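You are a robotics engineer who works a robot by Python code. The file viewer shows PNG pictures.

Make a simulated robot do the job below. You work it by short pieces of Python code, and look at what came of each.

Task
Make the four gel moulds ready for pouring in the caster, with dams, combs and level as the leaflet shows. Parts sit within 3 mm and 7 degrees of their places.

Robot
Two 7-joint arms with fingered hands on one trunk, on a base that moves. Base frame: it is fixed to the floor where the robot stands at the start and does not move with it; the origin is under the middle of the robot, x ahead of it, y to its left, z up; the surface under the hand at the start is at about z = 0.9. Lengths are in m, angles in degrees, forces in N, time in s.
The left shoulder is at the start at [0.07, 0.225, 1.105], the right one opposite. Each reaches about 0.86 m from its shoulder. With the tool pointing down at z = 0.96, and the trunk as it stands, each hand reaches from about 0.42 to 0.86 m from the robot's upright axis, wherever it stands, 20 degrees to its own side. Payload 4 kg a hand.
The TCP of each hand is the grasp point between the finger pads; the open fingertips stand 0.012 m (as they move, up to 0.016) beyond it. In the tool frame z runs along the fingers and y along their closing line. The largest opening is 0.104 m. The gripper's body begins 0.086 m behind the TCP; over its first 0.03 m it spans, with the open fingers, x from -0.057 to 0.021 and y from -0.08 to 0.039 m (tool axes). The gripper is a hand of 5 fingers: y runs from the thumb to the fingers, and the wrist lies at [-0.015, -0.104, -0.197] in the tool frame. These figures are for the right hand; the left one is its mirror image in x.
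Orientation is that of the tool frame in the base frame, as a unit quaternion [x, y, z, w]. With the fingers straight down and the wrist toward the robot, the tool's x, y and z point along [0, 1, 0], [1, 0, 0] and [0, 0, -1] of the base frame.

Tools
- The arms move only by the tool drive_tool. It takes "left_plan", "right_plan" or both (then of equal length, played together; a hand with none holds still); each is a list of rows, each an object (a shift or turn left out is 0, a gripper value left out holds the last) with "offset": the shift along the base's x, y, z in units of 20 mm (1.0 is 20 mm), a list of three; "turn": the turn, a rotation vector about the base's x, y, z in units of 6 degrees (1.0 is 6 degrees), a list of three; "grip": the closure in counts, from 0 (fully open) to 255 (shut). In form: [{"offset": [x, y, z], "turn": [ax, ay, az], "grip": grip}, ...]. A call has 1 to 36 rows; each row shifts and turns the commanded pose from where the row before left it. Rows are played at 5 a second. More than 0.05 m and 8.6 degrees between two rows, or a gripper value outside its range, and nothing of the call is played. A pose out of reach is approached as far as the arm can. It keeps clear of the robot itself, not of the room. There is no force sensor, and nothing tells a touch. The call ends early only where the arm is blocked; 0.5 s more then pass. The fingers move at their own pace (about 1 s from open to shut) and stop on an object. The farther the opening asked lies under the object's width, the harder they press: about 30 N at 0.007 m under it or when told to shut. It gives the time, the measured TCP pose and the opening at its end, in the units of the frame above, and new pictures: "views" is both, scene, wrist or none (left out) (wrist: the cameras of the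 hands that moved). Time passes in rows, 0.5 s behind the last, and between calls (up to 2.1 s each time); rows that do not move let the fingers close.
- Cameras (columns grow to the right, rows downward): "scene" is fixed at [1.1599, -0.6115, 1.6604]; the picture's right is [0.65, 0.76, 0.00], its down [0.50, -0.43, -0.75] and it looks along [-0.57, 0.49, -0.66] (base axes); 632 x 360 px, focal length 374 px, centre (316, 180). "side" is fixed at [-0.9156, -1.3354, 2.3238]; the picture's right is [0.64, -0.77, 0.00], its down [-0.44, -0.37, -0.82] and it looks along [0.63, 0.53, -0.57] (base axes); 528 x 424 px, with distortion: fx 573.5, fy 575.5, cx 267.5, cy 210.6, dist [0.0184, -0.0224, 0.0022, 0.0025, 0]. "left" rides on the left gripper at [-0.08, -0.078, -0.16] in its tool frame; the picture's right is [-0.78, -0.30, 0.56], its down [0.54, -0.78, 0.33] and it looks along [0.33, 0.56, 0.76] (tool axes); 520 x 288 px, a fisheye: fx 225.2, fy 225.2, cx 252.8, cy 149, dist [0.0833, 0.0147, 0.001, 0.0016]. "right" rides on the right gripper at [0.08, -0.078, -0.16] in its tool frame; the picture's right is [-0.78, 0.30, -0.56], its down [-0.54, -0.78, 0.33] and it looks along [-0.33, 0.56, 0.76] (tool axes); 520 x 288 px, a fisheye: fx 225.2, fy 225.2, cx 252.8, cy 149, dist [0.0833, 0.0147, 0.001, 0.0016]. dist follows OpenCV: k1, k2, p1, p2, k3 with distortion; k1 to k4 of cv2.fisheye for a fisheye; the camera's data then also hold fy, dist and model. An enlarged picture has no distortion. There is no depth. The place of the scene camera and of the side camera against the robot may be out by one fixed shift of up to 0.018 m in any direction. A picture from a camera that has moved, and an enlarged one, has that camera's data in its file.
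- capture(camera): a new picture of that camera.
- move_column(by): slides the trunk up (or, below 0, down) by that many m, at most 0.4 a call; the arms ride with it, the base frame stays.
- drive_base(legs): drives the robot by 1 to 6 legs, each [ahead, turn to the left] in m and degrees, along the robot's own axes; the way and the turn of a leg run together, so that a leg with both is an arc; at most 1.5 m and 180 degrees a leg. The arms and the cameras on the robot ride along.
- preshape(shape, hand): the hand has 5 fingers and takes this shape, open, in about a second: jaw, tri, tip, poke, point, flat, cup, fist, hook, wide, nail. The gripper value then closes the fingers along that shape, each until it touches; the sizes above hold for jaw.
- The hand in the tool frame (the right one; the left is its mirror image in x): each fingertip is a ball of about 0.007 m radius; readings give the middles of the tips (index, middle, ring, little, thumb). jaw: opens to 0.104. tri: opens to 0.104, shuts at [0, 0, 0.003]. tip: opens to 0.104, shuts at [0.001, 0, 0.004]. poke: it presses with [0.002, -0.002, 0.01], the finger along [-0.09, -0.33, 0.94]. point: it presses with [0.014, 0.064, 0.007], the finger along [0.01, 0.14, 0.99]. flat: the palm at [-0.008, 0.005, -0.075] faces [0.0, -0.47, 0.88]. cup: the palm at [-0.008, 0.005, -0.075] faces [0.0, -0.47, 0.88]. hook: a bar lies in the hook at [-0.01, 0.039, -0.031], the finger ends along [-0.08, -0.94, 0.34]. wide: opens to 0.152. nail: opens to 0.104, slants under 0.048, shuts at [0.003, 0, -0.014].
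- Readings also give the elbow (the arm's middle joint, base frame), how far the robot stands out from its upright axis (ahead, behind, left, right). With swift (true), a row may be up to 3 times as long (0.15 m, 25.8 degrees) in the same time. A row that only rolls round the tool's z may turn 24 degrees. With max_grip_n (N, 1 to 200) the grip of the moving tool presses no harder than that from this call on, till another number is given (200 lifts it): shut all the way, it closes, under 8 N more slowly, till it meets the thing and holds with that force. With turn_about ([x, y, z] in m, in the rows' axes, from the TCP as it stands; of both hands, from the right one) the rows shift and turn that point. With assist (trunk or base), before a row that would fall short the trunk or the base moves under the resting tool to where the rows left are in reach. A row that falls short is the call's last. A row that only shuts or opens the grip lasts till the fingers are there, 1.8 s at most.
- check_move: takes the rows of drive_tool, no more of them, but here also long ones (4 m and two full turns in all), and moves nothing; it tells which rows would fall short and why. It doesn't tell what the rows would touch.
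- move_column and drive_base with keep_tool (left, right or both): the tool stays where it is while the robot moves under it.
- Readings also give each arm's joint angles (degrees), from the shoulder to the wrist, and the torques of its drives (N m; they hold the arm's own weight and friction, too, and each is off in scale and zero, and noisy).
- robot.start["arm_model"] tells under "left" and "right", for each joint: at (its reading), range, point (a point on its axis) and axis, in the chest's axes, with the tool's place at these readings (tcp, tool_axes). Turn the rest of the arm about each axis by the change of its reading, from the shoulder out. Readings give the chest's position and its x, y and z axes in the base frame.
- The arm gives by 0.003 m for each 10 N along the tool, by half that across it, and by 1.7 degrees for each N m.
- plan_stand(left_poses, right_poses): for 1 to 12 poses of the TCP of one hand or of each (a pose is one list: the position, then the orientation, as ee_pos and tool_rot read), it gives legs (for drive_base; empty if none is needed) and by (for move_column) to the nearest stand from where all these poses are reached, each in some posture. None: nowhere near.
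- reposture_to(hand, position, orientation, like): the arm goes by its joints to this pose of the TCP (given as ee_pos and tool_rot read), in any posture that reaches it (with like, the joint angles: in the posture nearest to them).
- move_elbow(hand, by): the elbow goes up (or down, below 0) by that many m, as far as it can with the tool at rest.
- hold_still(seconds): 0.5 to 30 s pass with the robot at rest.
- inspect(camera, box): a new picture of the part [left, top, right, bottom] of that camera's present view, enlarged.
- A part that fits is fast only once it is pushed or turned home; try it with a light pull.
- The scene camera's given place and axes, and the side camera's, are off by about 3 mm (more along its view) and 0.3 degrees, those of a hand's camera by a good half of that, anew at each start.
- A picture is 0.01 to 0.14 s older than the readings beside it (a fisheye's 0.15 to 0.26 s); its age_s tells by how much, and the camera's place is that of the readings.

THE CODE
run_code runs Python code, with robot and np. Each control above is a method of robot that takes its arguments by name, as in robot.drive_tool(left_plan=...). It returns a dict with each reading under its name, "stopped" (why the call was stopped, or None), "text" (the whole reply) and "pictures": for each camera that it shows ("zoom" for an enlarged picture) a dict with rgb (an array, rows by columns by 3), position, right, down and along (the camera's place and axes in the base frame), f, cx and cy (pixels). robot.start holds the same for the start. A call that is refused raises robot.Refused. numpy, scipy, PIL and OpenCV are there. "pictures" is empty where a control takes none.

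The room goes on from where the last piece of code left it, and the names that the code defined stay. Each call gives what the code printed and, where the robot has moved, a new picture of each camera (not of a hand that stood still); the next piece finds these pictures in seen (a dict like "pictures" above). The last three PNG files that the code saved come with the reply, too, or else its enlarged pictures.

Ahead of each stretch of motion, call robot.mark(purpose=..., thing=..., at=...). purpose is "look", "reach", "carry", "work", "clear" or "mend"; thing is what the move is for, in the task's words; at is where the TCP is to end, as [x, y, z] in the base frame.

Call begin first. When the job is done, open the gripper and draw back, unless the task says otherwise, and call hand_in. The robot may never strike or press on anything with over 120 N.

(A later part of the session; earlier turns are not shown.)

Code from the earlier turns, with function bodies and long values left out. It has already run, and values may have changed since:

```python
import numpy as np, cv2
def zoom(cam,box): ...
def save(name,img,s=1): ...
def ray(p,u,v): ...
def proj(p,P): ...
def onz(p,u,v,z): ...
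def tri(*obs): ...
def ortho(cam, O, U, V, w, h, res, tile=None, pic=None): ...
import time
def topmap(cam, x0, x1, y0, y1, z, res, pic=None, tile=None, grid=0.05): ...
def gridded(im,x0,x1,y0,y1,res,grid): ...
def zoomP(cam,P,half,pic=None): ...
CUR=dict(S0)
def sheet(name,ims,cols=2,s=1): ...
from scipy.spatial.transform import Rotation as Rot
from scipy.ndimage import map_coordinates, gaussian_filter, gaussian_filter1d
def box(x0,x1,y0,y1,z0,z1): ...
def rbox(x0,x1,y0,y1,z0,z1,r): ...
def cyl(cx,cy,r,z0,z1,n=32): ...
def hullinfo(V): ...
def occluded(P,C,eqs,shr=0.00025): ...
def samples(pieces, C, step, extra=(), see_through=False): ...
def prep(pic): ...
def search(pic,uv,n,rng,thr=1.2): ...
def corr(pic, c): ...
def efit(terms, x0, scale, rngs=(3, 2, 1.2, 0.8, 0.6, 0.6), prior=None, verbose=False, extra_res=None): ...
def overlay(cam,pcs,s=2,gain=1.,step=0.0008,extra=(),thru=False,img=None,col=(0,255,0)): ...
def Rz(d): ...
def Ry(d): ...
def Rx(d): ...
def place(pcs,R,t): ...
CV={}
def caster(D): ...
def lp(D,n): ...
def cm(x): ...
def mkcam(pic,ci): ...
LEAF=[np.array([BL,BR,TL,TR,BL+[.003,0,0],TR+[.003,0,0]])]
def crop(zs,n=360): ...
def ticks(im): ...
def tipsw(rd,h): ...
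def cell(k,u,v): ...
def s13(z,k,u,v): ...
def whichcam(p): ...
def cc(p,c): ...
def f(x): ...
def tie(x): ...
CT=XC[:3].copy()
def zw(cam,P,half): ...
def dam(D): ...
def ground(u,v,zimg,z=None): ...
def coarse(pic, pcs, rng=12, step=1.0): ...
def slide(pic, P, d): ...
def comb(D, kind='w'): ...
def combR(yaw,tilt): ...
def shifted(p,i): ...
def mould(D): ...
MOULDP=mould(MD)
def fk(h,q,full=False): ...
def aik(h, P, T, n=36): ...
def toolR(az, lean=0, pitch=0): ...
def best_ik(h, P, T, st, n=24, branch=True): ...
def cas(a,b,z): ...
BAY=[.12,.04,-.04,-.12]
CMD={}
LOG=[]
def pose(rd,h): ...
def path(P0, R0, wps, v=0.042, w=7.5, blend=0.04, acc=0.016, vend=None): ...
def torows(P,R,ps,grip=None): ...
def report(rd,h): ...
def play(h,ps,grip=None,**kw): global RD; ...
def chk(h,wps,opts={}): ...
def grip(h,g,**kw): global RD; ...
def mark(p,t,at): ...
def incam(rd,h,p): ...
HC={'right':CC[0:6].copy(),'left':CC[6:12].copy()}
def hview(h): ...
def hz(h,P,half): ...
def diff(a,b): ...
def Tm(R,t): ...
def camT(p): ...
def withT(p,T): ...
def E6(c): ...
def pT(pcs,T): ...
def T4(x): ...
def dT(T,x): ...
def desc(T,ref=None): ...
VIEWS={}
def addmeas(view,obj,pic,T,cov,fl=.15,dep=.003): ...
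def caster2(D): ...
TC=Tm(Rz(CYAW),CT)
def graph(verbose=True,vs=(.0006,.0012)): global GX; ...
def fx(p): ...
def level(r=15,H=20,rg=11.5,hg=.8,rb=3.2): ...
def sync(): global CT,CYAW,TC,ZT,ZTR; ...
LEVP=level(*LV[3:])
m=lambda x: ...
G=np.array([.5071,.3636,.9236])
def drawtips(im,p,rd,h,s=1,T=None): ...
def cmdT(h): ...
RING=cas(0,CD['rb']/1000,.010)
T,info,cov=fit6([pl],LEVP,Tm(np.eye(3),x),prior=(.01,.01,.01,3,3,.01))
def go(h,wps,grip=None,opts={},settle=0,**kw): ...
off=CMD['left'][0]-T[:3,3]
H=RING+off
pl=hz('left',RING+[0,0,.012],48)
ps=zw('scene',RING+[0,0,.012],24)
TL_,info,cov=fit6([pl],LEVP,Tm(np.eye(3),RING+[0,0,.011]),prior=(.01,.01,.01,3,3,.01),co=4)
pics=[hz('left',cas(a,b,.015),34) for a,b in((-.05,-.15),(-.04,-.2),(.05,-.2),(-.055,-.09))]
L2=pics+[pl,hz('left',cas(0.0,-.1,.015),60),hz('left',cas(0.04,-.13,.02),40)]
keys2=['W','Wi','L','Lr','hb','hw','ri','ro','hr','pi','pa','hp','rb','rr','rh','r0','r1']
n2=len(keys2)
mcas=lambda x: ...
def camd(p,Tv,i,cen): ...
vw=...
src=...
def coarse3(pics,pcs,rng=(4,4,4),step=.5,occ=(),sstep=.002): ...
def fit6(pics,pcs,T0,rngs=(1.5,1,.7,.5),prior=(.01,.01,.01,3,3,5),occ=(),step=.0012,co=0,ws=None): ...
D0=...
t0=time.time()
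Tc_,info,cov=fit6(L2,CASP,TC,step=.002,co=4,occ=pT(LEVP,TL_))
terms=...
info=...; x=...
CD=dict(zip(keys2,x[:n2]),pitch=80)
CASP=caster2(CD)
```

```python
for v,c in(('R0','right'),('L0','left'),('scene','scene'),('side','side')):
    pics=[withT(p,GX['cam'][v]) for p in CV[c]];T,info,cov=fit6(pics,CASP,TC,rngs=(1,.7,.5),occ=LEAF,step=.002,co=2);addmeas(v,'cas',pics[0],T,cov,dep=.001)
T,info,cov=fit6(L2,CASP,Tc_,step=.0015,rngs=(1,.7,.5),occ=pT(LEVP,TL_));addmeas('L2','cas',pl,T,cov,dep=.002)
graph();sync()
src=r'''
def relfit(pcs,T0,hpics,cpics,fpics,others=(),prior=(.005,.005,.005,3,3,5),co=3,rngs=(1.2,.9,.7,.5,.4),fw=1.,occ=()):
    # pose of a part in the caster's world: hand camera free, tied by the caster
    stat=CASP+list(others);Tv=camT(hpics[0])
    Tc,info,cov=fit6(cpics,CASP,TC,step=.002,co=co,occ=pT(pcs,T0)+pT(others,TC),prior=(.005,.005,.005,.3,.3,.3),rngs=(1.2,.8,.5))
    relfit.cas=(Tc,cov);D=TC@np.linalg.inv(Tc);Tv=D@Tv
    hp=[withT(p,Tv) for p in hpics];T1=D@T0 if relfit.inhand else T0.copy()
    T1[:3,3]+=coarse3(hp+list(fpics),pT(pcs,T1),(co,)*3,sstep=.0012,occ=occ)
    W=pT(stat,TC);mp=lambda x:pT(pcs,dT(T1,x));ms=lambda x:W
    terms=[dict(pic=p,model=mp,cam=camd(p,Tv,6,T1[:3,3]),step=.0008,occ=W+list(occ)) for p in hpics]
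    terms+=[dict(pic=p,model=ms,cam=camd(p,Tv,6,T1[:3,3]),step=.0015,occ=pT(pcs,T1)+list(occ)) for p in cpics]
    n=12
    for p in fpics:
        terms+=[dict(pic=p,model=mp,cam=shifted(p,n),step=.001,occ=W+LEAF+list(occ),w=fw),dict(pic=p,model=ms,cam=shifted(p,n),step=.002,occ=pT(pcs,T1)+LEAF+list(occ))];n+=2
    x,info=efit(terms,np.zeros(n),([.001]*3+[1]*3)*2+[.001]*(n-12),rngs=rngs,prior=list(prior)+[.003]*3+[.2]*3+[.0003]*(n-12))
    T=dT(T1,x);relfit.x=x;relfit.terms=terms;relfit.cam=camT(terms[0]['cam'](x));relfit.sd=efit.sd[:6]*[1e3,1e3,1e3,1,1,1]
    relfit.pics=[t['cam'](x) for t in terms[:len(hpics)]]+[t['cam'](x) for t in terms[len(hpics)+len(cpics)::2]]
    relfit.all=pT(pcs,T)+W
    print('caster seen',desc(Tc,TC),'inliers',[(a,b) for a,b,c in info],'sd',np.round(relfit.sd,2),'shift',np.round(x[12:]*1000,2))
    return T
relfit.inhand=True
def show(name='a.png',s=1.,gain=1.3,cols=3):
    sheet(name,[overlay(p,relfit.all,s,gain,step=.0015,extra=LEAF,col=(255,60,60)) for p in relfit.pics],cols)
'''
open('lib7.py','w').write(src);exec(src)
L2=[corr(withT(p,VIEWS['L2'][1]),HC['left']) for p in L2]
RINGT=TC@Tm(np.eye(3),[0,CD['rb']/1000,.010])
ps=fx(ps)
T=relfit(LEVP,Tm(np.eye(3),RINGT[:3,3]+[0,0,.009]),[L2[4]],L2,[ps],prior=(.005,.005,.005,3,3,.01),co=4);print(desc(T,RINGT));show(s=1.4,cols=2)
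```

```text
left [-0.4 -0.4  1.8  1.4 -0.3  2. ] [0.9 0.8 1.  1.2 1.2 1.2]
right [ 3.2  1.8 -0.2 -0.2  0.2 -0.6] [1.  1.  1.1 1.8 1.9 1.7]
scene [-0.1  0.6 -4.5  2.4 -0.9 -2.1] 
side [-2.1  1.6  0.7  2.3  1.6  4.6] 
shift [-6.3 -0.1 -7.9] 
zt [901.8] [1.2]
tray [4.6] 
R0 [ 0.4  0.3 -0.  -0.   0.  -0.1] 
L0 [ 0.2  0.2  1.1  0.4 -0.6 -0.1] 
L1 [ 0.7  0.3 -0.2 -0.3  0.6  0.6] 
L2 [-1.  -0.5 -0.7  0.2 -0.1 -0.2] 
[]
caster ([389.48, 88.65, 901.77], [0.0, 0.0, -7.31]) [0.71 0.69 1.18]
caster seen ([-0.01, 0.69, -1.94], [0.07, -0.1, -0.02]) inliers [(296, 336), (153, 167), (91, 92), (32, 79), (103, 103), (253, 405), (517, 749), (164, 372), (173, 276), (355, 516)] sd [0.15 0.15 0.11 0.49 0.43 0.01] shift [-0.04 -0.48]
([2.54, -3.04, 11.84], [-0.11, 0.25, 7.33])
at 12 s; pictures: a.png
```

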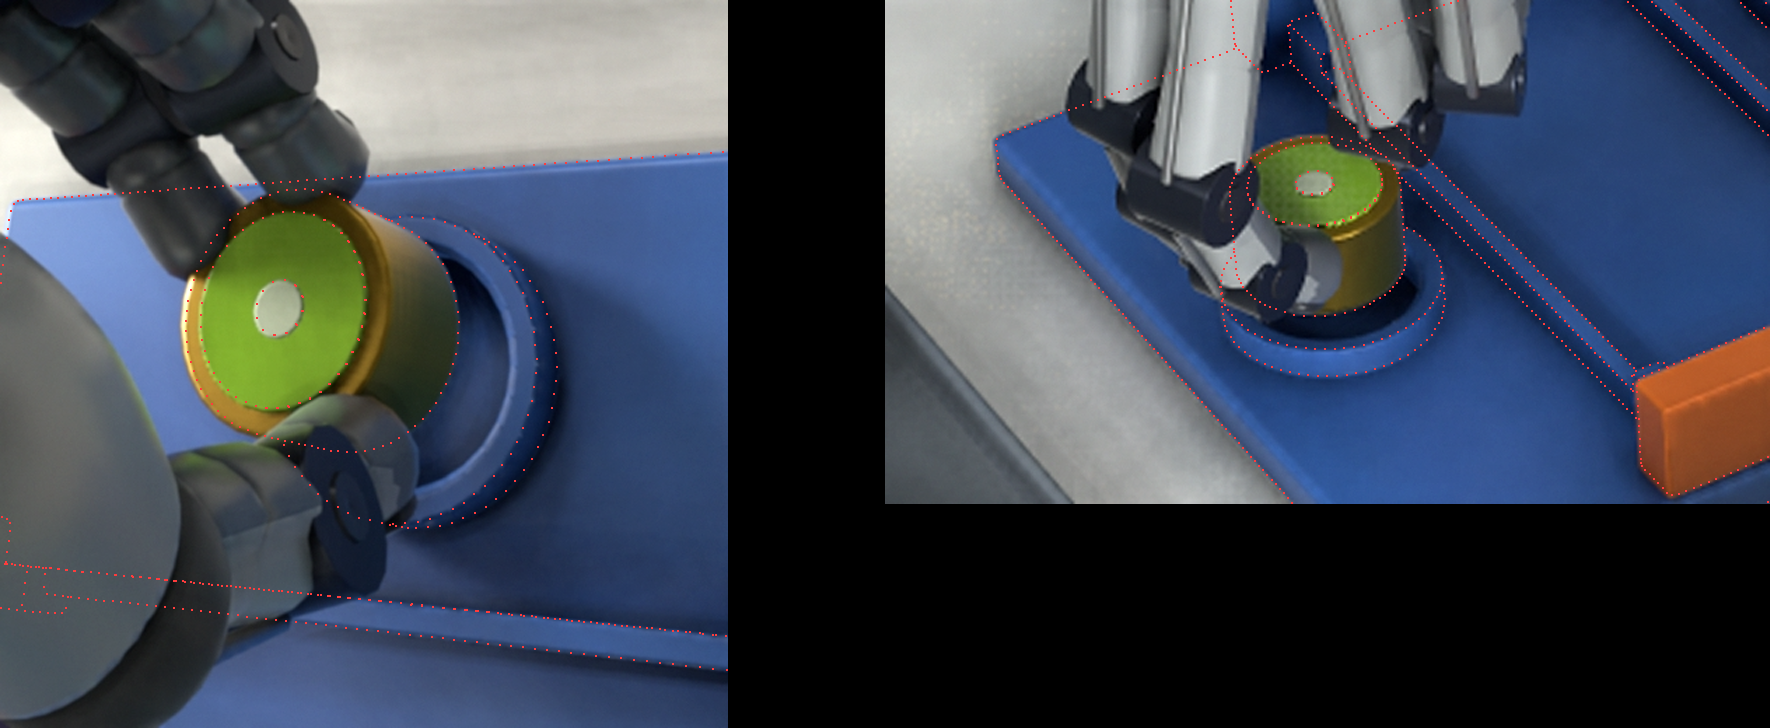

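```python
def target(h,Tpart,Tgoal,rot=True):
    # commanded tool pose that brings the held part from Tpart to Tgoal
    C=cmdT(h)
    if rot: N=Tgoal@np.linalg.inv(Tpart)@C
    else: N=C.copy();N[:3,3]+=Tgoal[:3,3]-Tpart[:3,3]
    return N[:3,3].copy(),N[:3,:3].copy()
def up(T,z,a=0,b=0): return T@Tm(np.eye(3),[a,b,z])
P,R=target('left',T,up(RINGT,.0075),rot=False)
RD=go('left',[(P,R,.003)],settle=1)
hview('left');print(desc(camT(CUR['left']),cmdT('left')))
pl=hz('left',RINGT[:3,3]+[0,0,.01],48);cp=[pl,hz('left',cas(-.045,-.16,.015),44),hz('left',cas(0.0,-.1,.015),60)];ps=zw('scene',RINGT[:3,3]+[0,0,.012],24)
T=relfit(LEVP,Tm(np.eye(3),RINGT[:3,3]+[0,0,.006]),[pl],cp,[ps],prior=(.005,.005,.005,3,3,.01),co=4);print(desc(T,RINGT));show(s=1.2,cols=2)
```

```text
left t 12.9 stop None P [ 0.3669 -0.0923  0.9356] err [ 0.2 -0.3 -0.1] [ 0.11  0.02 -0.08] gap 0.0222 q [66.8, 13.5, -64.2, 121.2, 61.8, -85.2, 26.2] chest 1.1107
([-81.97, -77.61, -160.63], [23.47, -33.86, -159.06])
caster seen ([-1.19, 0.3, -0.54], [0.04, -0.02, -0.03]) inliers [(305, 336), (193, 320), (198, 245), (447, 655), (168, 276), (348, 521)] sd [0.17 0.17 0.12 0.51 0.44 0.01] shift [ 0.1  -0.37]
([0.99, -0.77, 7.31], [0.44, 0.68, 7.34])
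at 13 s; pictures: scene, left, side, a.png
```

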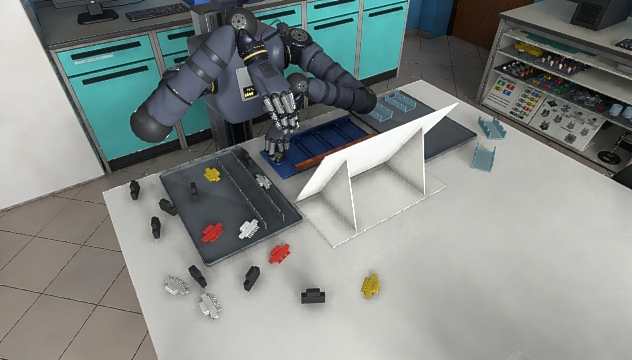

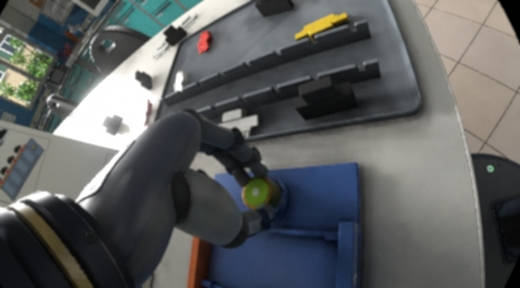

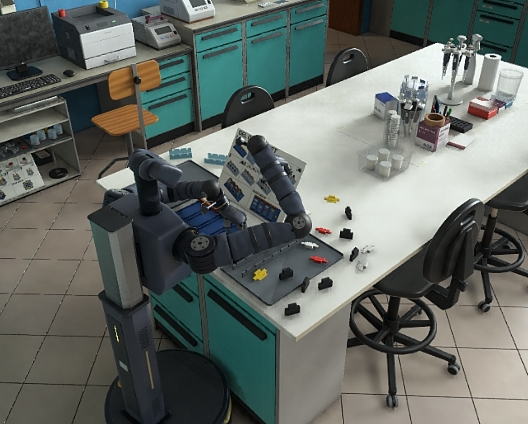

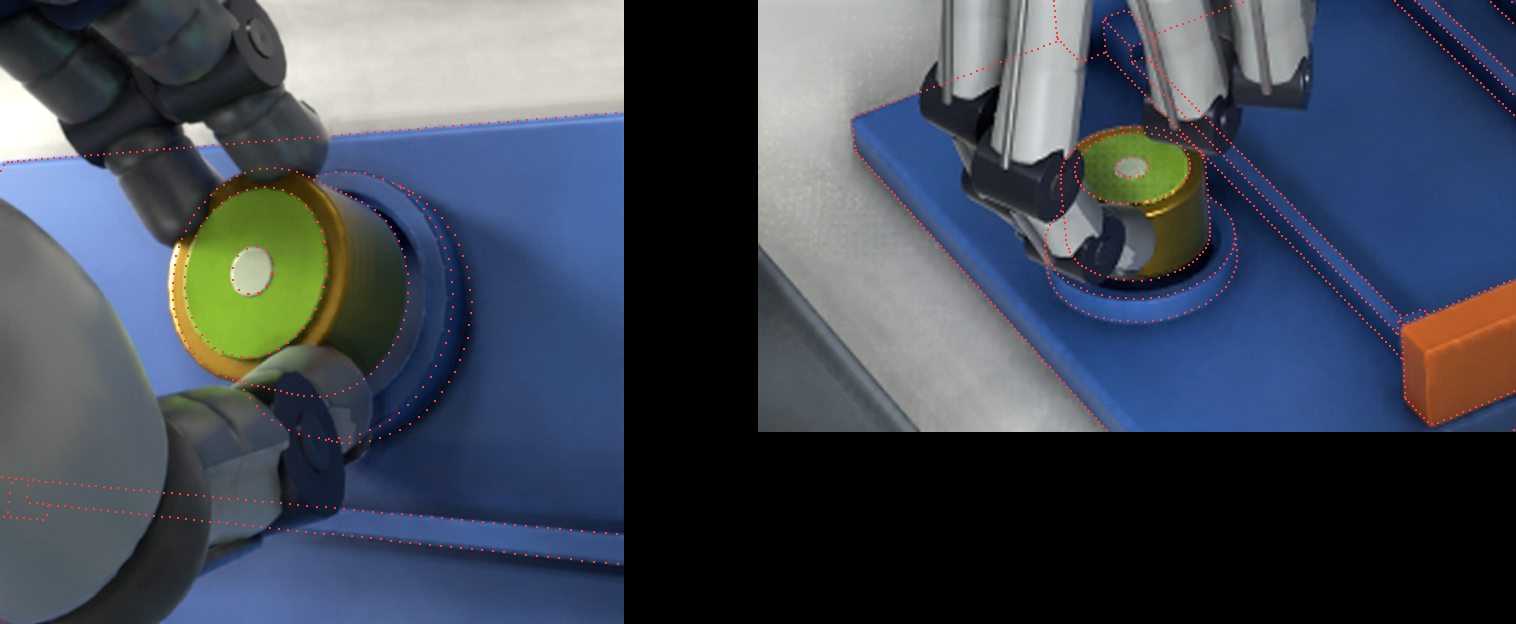

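```python
P1,R=target('left',T,up(RINGT,.0066),rot=False);P2,R=target('left',T,up(RINGT,-.0005),rot=False)
RD=go('left',[(P1,R,.002),(P2,R,.003)],opts=dict(blend=.0),settle=0)
hview('left')
pl=hz('left',RINGT[:3,3]+[0,0,.01],48);cp=[pl,hz('left',cas(-.045,-.16,.015),44),hz('left',cas(0.0,-.1,.015),60)];ps=zw('scene',RINGT[:3,3]+[0,0,.012],24)
T=relfit(LEVP,Tm(np.eye(3),RINGT[:3,3]+[0,0,.0]),[pl],cp,[ps],prior=(.005,.005,.005,3,3,.01),co=4);print(desc(T,RINGT));show(s=1.2,cols=2)
```

```text
left t 13.9 stop None P [ 0.366  -0.0924  0.9291] err [ 0.2 -1.3  1.2] [-0.11 -0.02  0.15] gap 0.0221 q [65.9, 14.1, -64.7, 121.7, 60.9, -84.5, 26.0] chest 1.1106
caster seen ([0.62, -0.44, -1.93], [-0.02, -0.07, -0.08]) inliers [(256, 271), (186, 313), (216, 239), (443, 648), (153, 218), (363, 519)] sd [0.19 0.2  0.11 0.61 0.48 0.01] shift [-0.1  -0.51]
([0.49, -0.5, 0.95], [0.46, 1.72, 7.39])
at 14 s; pictures: scene, left, side, a.png
```

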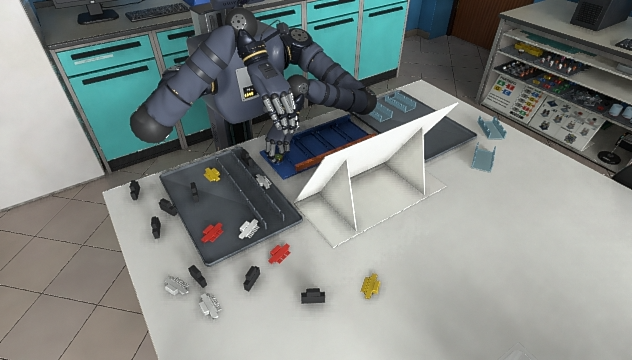

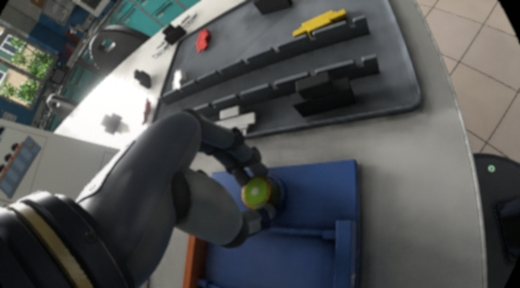

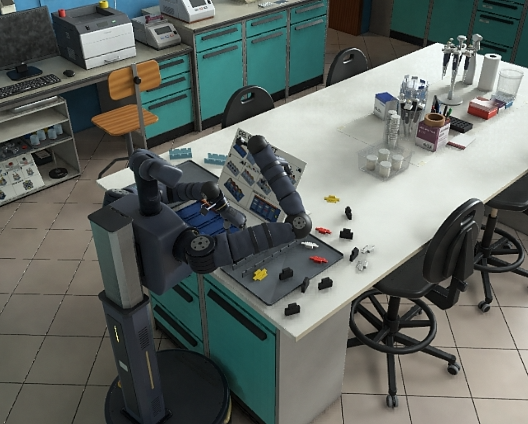

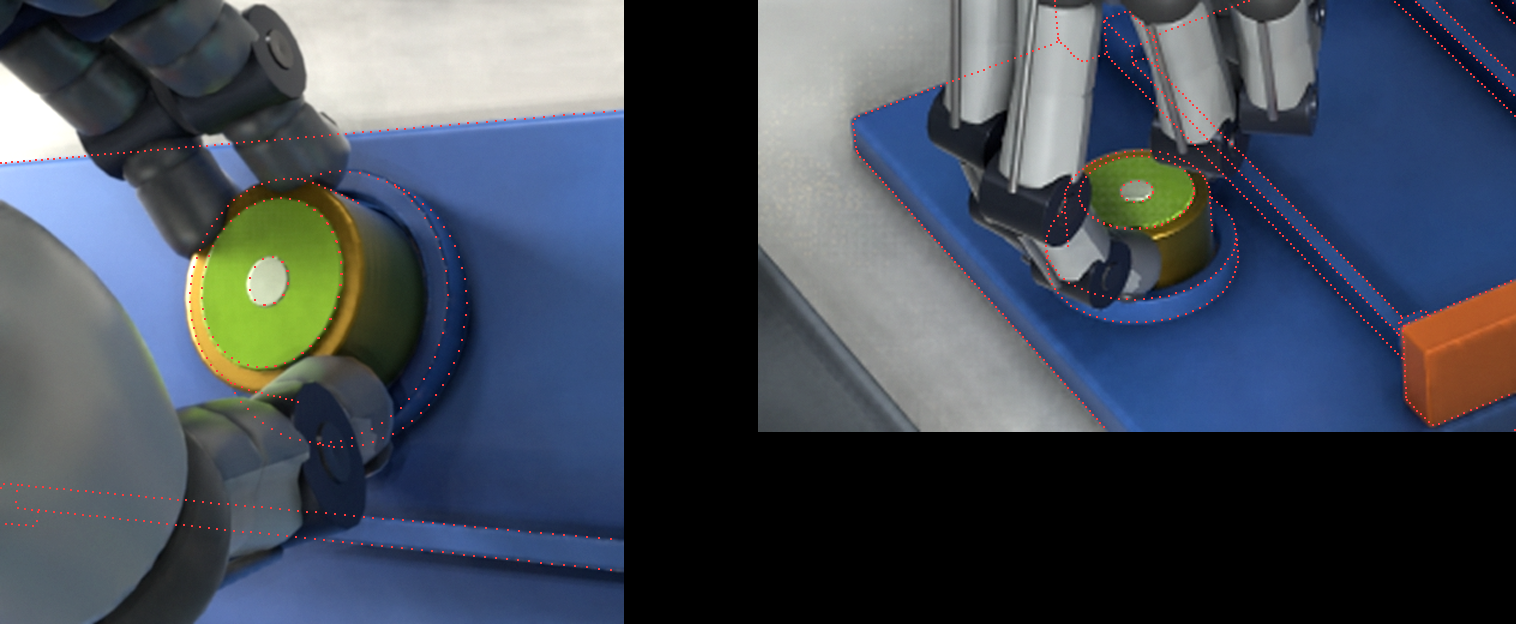

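```python
P=CMD['left'][0].copy();mark('clear','level',P+[0,0,.06])
grip('left',150)
def mgrasp(T,a=.0175,h=.020):
    yaw=np.degrees(np.arctan2(T[1,0],T[0,0]));return (T@[a,0,h+.0037,1])[:3],toolR(yaw-90)
G,GR=mgrasp(GX['obj']['M1']);mark('reach','gel mould',G)
RD=go('left',[(P+[0,0,.065],toolR(-70),.03),(G+[0,0,.075],GR),(G+[0,0,.03],GR,.02)],grip={6:66},settle=1,opts=dict(blend=.03))
print(np.round(np.array(RD['left_fingertips'])*1000,1).tolist())
def lookmould(k,name,co=4):
    hview('left');VIEWS[name]=('left',camT(CUR['left']));T0=GX['obj'][k]
    pics=[hz('left',(T0@[a,0,.012,1])[:3],55) for a in(.025,-.03)]
    T,info,cov=fit6(pics,MOULDP,T0,co=co,prior=(.01,.01,.01,.3,.3,5));print(k,desc(T),desc(T,T0),info);addmeas(name,k,pics[0],T,cov)
    return T,[drawtips(overlay(p,pT(MOULDP,T),1.,1.2,step=.0015,col=(255,0,0)),p,RD,'left') for p in pics]
T,ims=lookmould('M1','L3')
ps=zw('scene',RINGT[:3,3]+[0,0,.012],20);TLv,info,cov=fit6([ps],LEVP,RINGT,prior=(.005,.005,.00001,1,1,.01),occ=pT(CASP,TC),co=(2,2,0));print(desc(TLv,RINGT),info)
sheet('a.png',ims+[overlay(ps,pT(LEVP,TLv),1,1.3,col=(255,0,0))],3)
```

```text
left t 15.4 stop None P [ 0.3647 -0.0915  0.9286] err [-1.1 -0.4  0.7] [-0.02  0.11  0.04] gap 0.0425 q [65.9, 14.1, -64.8, 121.7, 61.0, -84.7, 26.1] chest 1.1107
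[[-8.4, 29.1, 3.4], [8.5, 29.3, 3.7], [24.9, -8.0, -57.0], [36.8, -7.8, -62.7], [0.8, -28.7, 3.1]]
left t 19.1 stop None P [0.3855 0.3659 0.9596] err [-1.4 -0.8 -0.5] [-0.1   0.24  0.31] gap 0.0782 q [33.1, 77.4, -16.3, 104.9, 120.2, -97.9, -67.8] chest 1.1107
[[-8.0, 45.2, 3.9], [9.0, 46.3, 3.4], [24.6, -6.7, -54.1], [36.4, -8.2, -61.7], [0.5, -45.5, 3.0]]
M1 ([370.31, 367.49, 905.98], [0.21, -0.08, -6.29]) ([0.9, -0.99, -0.44], [0.21, -0.08, -0.03]) [(542, 644, 0.05), (643, 715, 0.06)]
([0.31, -0.24, 0.0], [0.56, 1.01, 0.0]) [(166, 184, 0.12)]
at 19 s; pictures: scene, left, side, a.png
```

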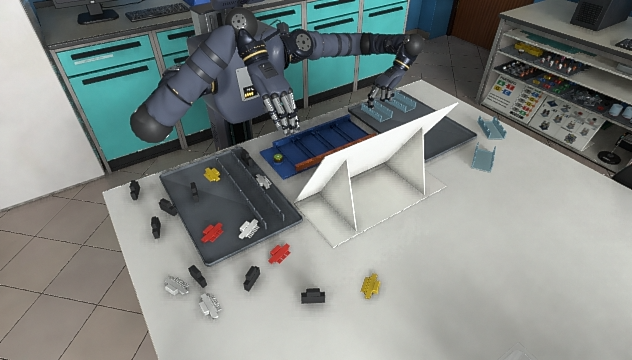

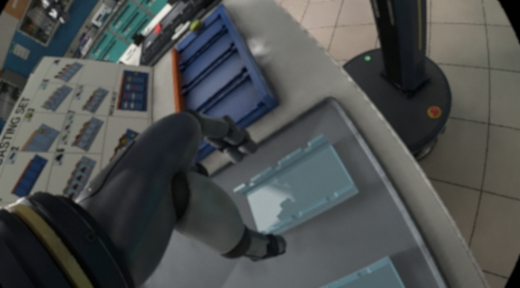

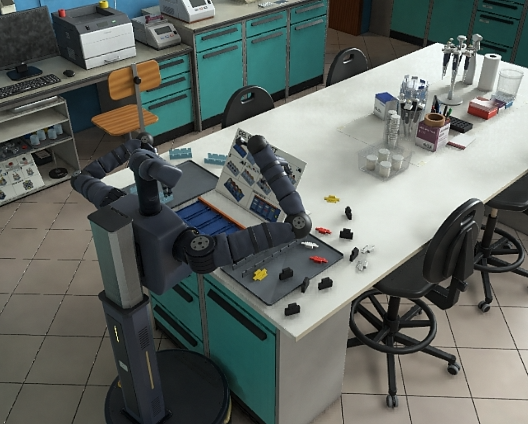

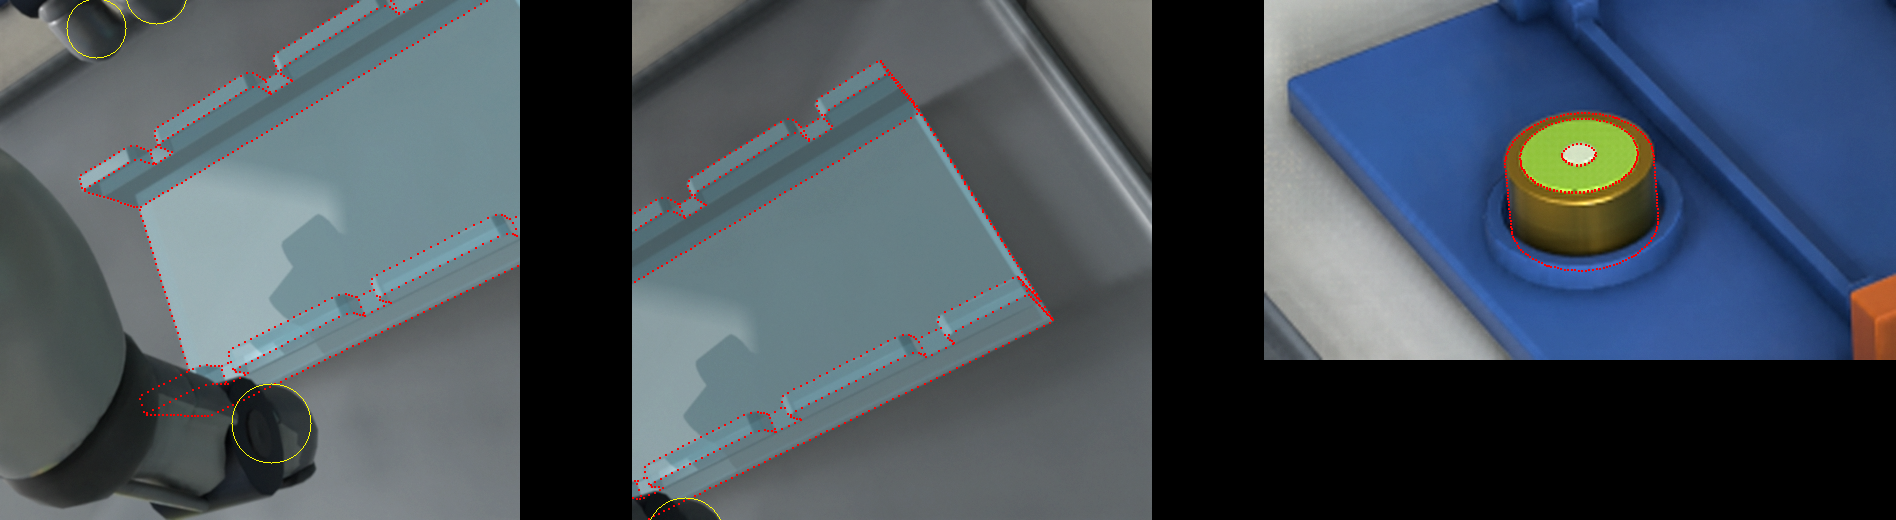

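```python
G,GR=mgrasp(T);G[2]=ZTR+.0237
RD=go('left',[(G,GR,.012)]);grip('left',255,max_grip_n=15)
def heldmould(T0):
    hview('left');pics=[hz('left',(T0@[a,0,.012,1])[:3],60) for a in(.02,-.035)]
    T,info,cov=fit6(pics,MOULDP,T0,co=4,prior=(.01,.01,.01,2,2,5));print(desc(T),desc(T,T0),info)
    return T,[drawtips(overlay(p,pT(MOULDP,T),1.,1.2,step=.0015,col=(255,0,0)),p,RD,'left') for p in pics]
T,ims=heldmould(T)
sheet('a.png',ims+[zw('scene',G,26)['rgb']],3)
```

```text
left t 20.4 stop None P [0.3867 0.3656 0.9298] err [-1.   0.1 -0.3] [0.01 0.23 0.45] gap 0.0782 q [29.9, 79.2, -19.2, 105.3, 119.7, -92.9, -71.6] chest 1.108
left t 21.9 stop None P [0.3868 0.3657 0.93  ] err [-0.9  0.2 -0.1] [-0.1   0.24  0.33] gap 0.0535 q [29.9, 79.2, -19.2, 105.3, 119.7, -92.9, -71.6] chest 1.108
[[-8.9, 32.4, 4.5], [9.4, 32.4, 4.3], [25.3, -6.9, -56.9], [36.4, -7.6, -63.3], [0.3, -37.1, 2.8]]
([370.29, 369.79, 906.63], [-0.01, 0.02, -5.75]) ([-0.27, 2.29, 0.65], [-0.22, 0.1, 0.54]) [(451, 650, 0.04), (595, 647, 0.05)]
at 22 s; pictures: scene, left, side, a.png
```

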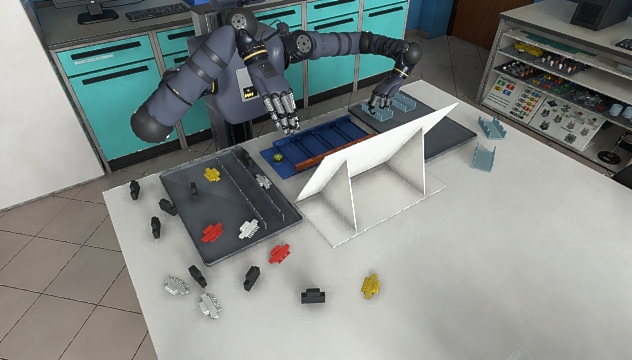

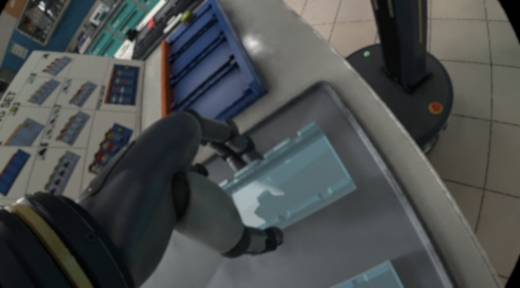

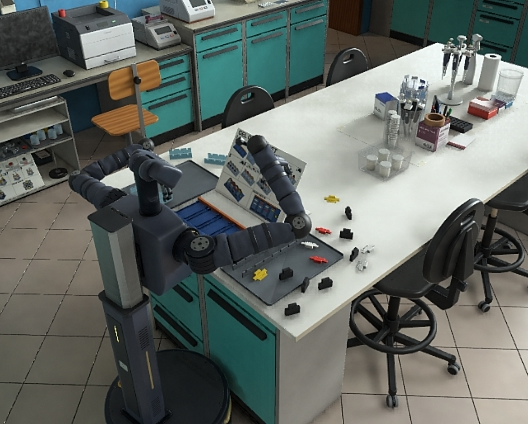

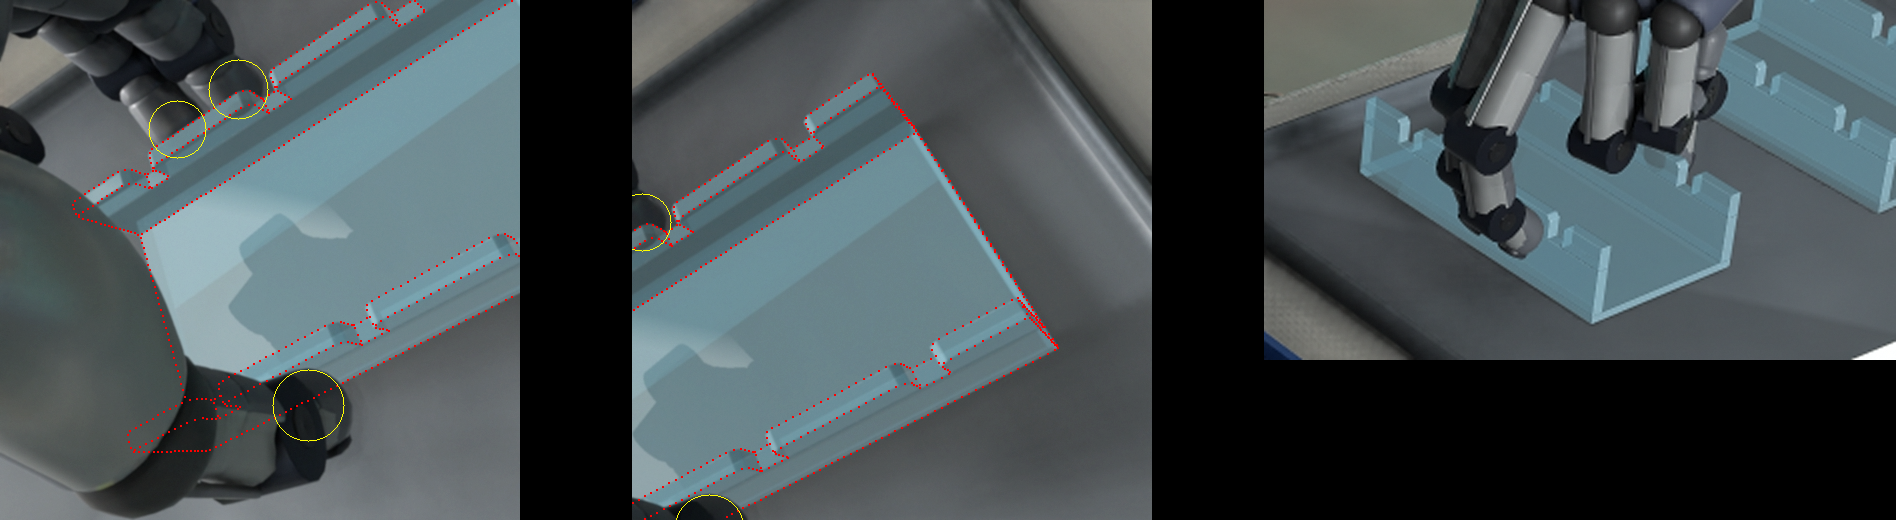

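```python
BAYT=[TC@Tm(np.eye(3),[0,b,.010]) for b in BAY]
PLACED=pT(LEVP,Tm(np.eye(3),[0,CD['rb']/1000,.010]))
P,R=target('left',T,up(BAYT[0],.0145));mark('carry','gel mould',P-[0,0,.0145])
RD=go('left',[(G+[0,0,.055],GR,.03),(P+[0,0,.035],R),(P,R,.012)],settle=1,opts=dict(blend=.03))
def relmould(i,z,co=3,T0=None):
    hview('left');B=BAYT[i]
    hp=[hz('left',(B@[a,0,z+.012,1])[:3],58) for a in(.02,-.04)]
    cp=hp+[hz('left',(B@[a,b,.005,1])[:3],hf) for a,b,hf in((-.055,-.07,40),(.05,-.11,36))]
    fp=[zw('scene',(B@[-.015,0,.02,1])[:3],30)]
    relfit.inhand=T0 is None
    T=relfit(MOULDP,up(B,z) if T0 is None else T0,hp,cp,fp,others=PLACED,co=co,prior=(.005,.005,.005,2,2,3));print('in bay',desc(T,B));show();return T
T=relmould(0,.0145,4)
```

```text
left t 24.3 stop None P [0.421  0.2032 0.9499] err [-1.   0.3  0.1] [0.11 0.13 0.28] gap 0.0506 q [51.5, 51.8, -31.9, 112.4, 105.1, -96.3, -43.0] chest 1.1081
caster seen ([-0.33, -0.27, -4.67], [0.1, -0.02, 0.03]) inliers [(568, 919), (783, 912), (202, 448), (379, 477), (467, 502), (285, 550), (324, 1103), (567, 655)] sd [0.06 0.06 0.09 0.1  0.1  0.05] shift [-0.01 -0.24]
in bay ([0.01, -0.2, 18.67], [0.28, -1.4, 0.37])
at 24 s; pictures: scene, left, side, a.png
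```

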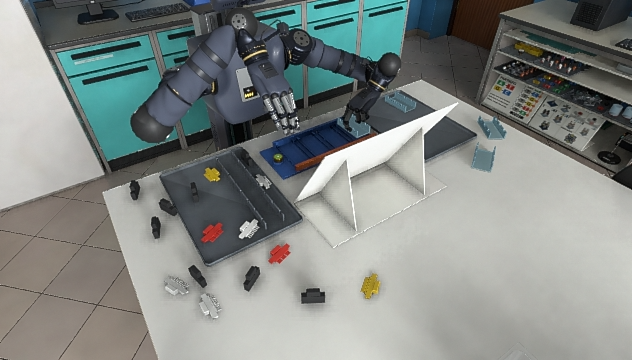

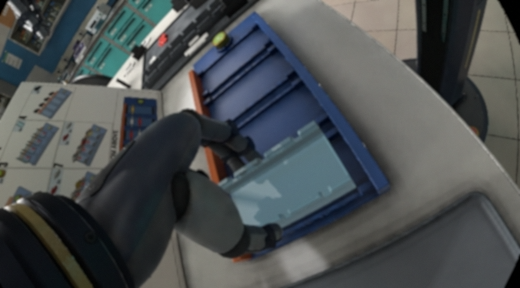

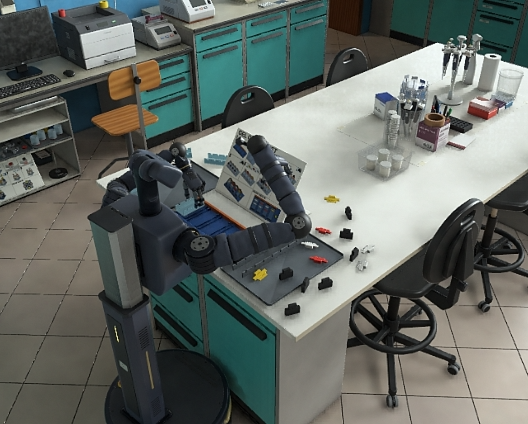

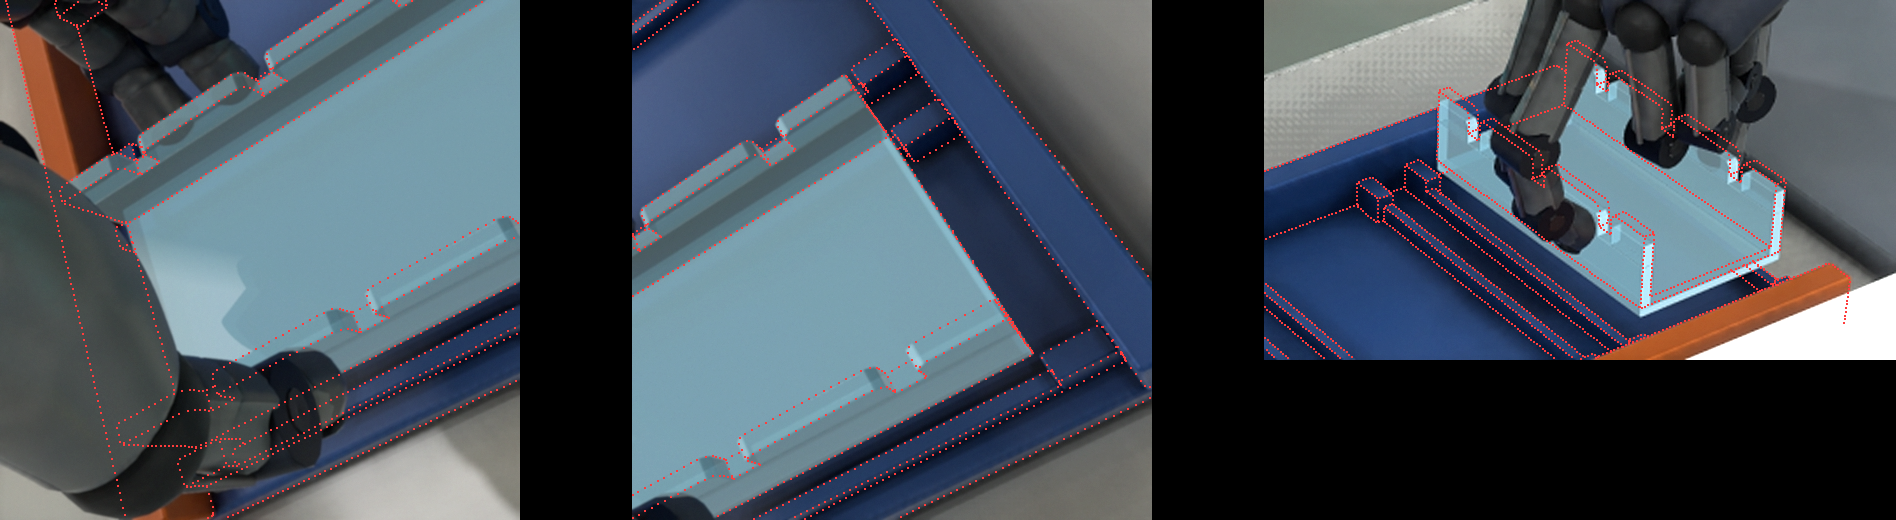

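```python
print(np.round(np.array(RD['left_fingertips'])*1000,1).tolist())
B=BAYT[0];hp=[hz('left',(B@[a,0,.0265,1])[:3],58) for a in(.02,-.04)]
cp=hp+[hz('left',(B@[a,b,.005,1])[:3],hf) for a,b,hf in((-.055,-.07,40),(.05,-.11,36),(-.06,-.2,30),(.03,-.26,26))];fp=[zw('scene',(B@[-.015,0,.02,1])[:3],30)]
for z0 in(0,-.002,-.004):
    Tc_,info,cov=fit6(cp,CASP,up(TC,z0),step=.002,co=0,rngs=(2,1.5,1,.7,.5),occ=pT(MOULDP,up(B,.0145)),prior=(.005,.005,.005,.3,.3,.3));print(desc(Tc_,TC),sum(i[0] for i in info),info)
Th,info,cov=fit6(hp,MOULDP,up(B,.0145),co=4);print(desc(Th,B),info,np.sqrt(np.diag(cov)))
Ts,info,cov=fit6(fp,MOULDP,up(B,.0145),co=(0,0,4),prior=(.0005,.0005,.005,2,2,2));print(desc(Ts,B),info)
sheet('a.png',[overlay(p,pT(CASP,Tc_)+pT(MOULDP,Th),1.,1.4,step=.0015,col=(255,60,60)) for p in cp],3)
```

```text
[[-9.5, 31.1, 3.4], [9.2, 31.1, 4.2], [23.9, -4.6, -66.0], [37.1, -6.1, -70.2], [0.6, -36.2, 3.6]]
([-0.23, 1.27, 2.56], [0.36, 0.05, -0.02]) 1144 [(118, 362, 0.28), (238, 347, 0.15), (195, 369, 0.1), (92, 408, 0.28), (300, 541, 0.12), (201, 522, 0.08)]
([-0.32, -0.21, -4.58], [0.13, -0.04, 0.04]) 1775 [(159, 341, 0.21), (308, 364, 0.13), (324, 383, 0.12), (168, 415, 0.15), (461, 548, 0.15), (355, 498, 0.19)]
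([-0.32, -0.21, -4.59], [0.13, -0.04, 0.04]) 1772 [(158, 341, 0.21), (306, 364, 0.13), (323, 383, 0.12), (169, 415, 0.15), (460, 548, 0.15), (356, 498, 0.19)]
([-0.34, -0.1, 15.19], [0.55, -1.71, 0.49]) [(383, 614, 0.06), (535, 607, 0.05)] [0.0504 0.0943 0.1743 0.1287 0.1677 0.0815]
([-0.1, 0.03, 14.64], [0.28, -1.46, 0.41]) [(547, 921, 0.15)]
at 24 s; pictures: a.png
```

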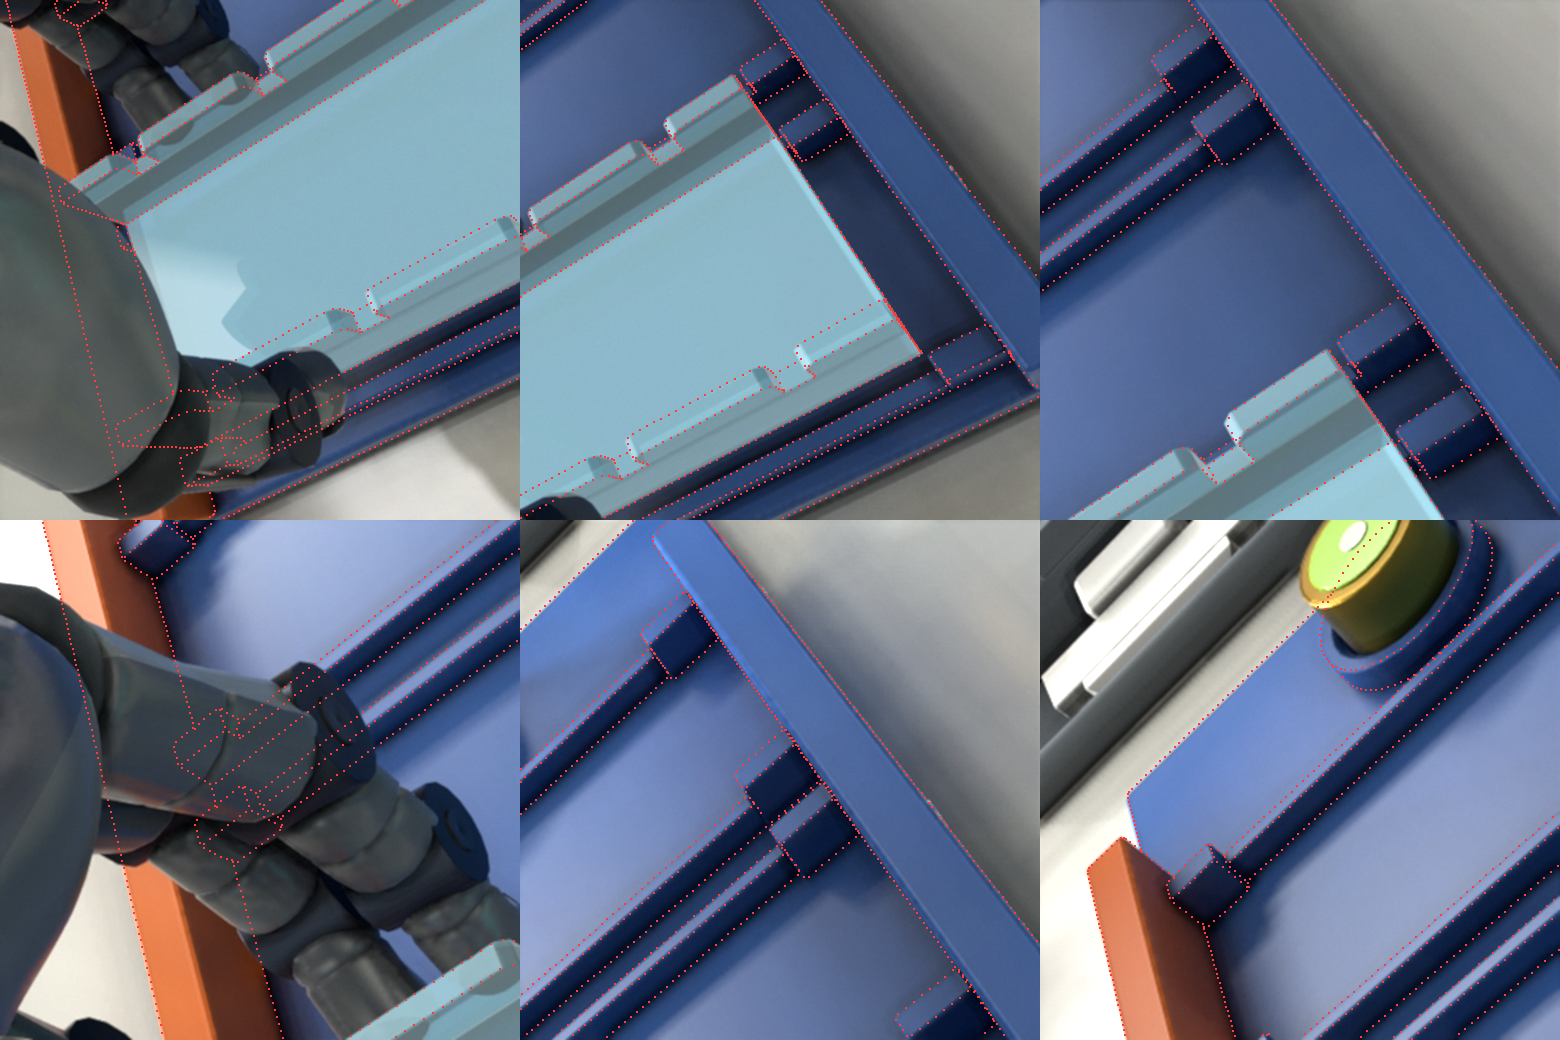

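```python
fd=[zw('side',(B@[0.01,0,.02,1])[:3],24)]
Tf,info,cov=fit6(fp+fd,MOULDP,up(B,.016),co=4,occ=pT(CASP,TC));print(desc(Tf,B),info,np.sqrt(np.diag(cov)))
for p in fp+fd:
    Tc2,info,cov=fit6([p],CASP,TC,occ=pT(MOULDP,Tf)+LEAF,prior=(.001,.001,.001,.01,.01,.01),rngs=(1,.7,.5));print(desc(Tc2,TC),info)
sheet('a.png',[overlay(p,pT(CASP,TC)+pT(MOULDP,Tf),1.5,1.3,step=.002,col=(255,60,60)) for p in fp+fd],2)
```

```text
([0.16, -0.22, 14.75], [0.21, -1.54, 0.38]) [(551, 921, 0.17), (619, 943, 0.13)] [0.062  0.0612 0.0477 0.1078 0.0773 0.0617]
([0.63, -0.47, 0.26], [0.0, 0.0, -0.0]) [(936, 1083, 0.05)]
([-0.23, -0.7, 0.25], [0.0, 0.0, -0.0]) [(1259, 1588, 0.08)]
at 24 s; pictures: a.png
```

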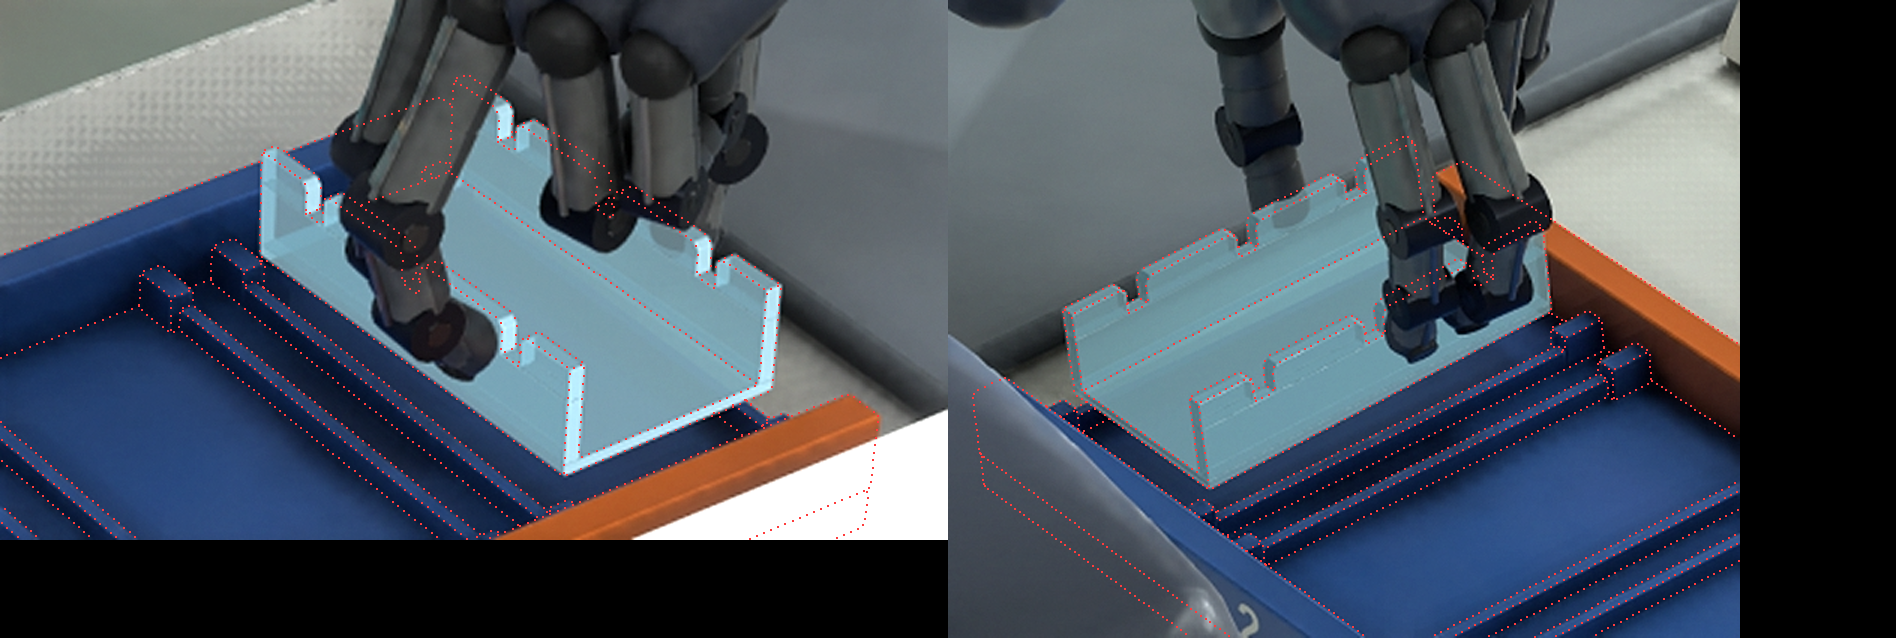

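```python
print(CUR['left']['position'],len(path(G,GR,[(G+[0,0,.055],GR,.03),(P+[0,0,.035],R),(P,R,.012)],blend=.03)),[l[2]['time_s'] for l in LOG])
def rest(t=.5):
    global RD
    RD=robot.hold_still(seconds=t);return RD
rest();report(RD,'left')
def relmould(i,z,co=3,T0=None,side=True):
    hview('left');B=BAYT[i]
    hp=[hz('left',(B@[a,0,z+.012,1])[:3],58) for a in(.02,-.04)]
    cp=hp+[hz('left',(B@[a,b,.005,1])[:3],hf) for a,b,hf in((-.055,-.06,40),(.04,-.10,40))]
    fp=[zw('scene',(B@[-.015,0,.02,1])[:3],30)]+([zw('side',(B@[0.01,0,.02,1])[:3],24)] if side else [])
    relfit.inhand=T0 is None
    T=relfit(MOULDP,up(B,z) if T0 is None else T0,hp,cp,fp,others=PLACED,co=co,prior=(.005,.005,.005,2,2,3));print('in bay',desc(T,B));show(cols=4,s=.85);return T
T=relmould(0,.0145,4);print(CUR['left']['position'])
```

```text
[0.3508 0.2901 1.1108] 10 [3.8, 6.9, 8.4, 12.2, 12.9, 13.9, 15.4, 19.1, 20.4, 21.9, 24.3]
left t 24.8 stop None P [0.421  0.2033 0.9501] err [-1.   0.4  0.3] [0.11 0.13 0.28] gap 0.0506 q [51.5, 51.8, -31.8, 112.4, 105.1, -96.3, -43.0] chest 1.1081
caster seen ([-0.44, -0.01, 0.74], [0.12, 0.04, 0.04]) inliers [(593, 917), (810, 909), (234, 485), (399, 472), (400, 430), (335, 644), (622, 1092), (556, 651), (718, 1116), (765, 967)] sd [0.05 0.05 0.05 0.07 0.05 0.04] shift [ 0.1  -0.14 -0.23 -0.17]
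in bay ([0.18, 0.26, 14.98], [0.47, -1.6, 0.35])
[0.3508 0.2902 1.111 ]
at 25 s; pictures: scene, side
```

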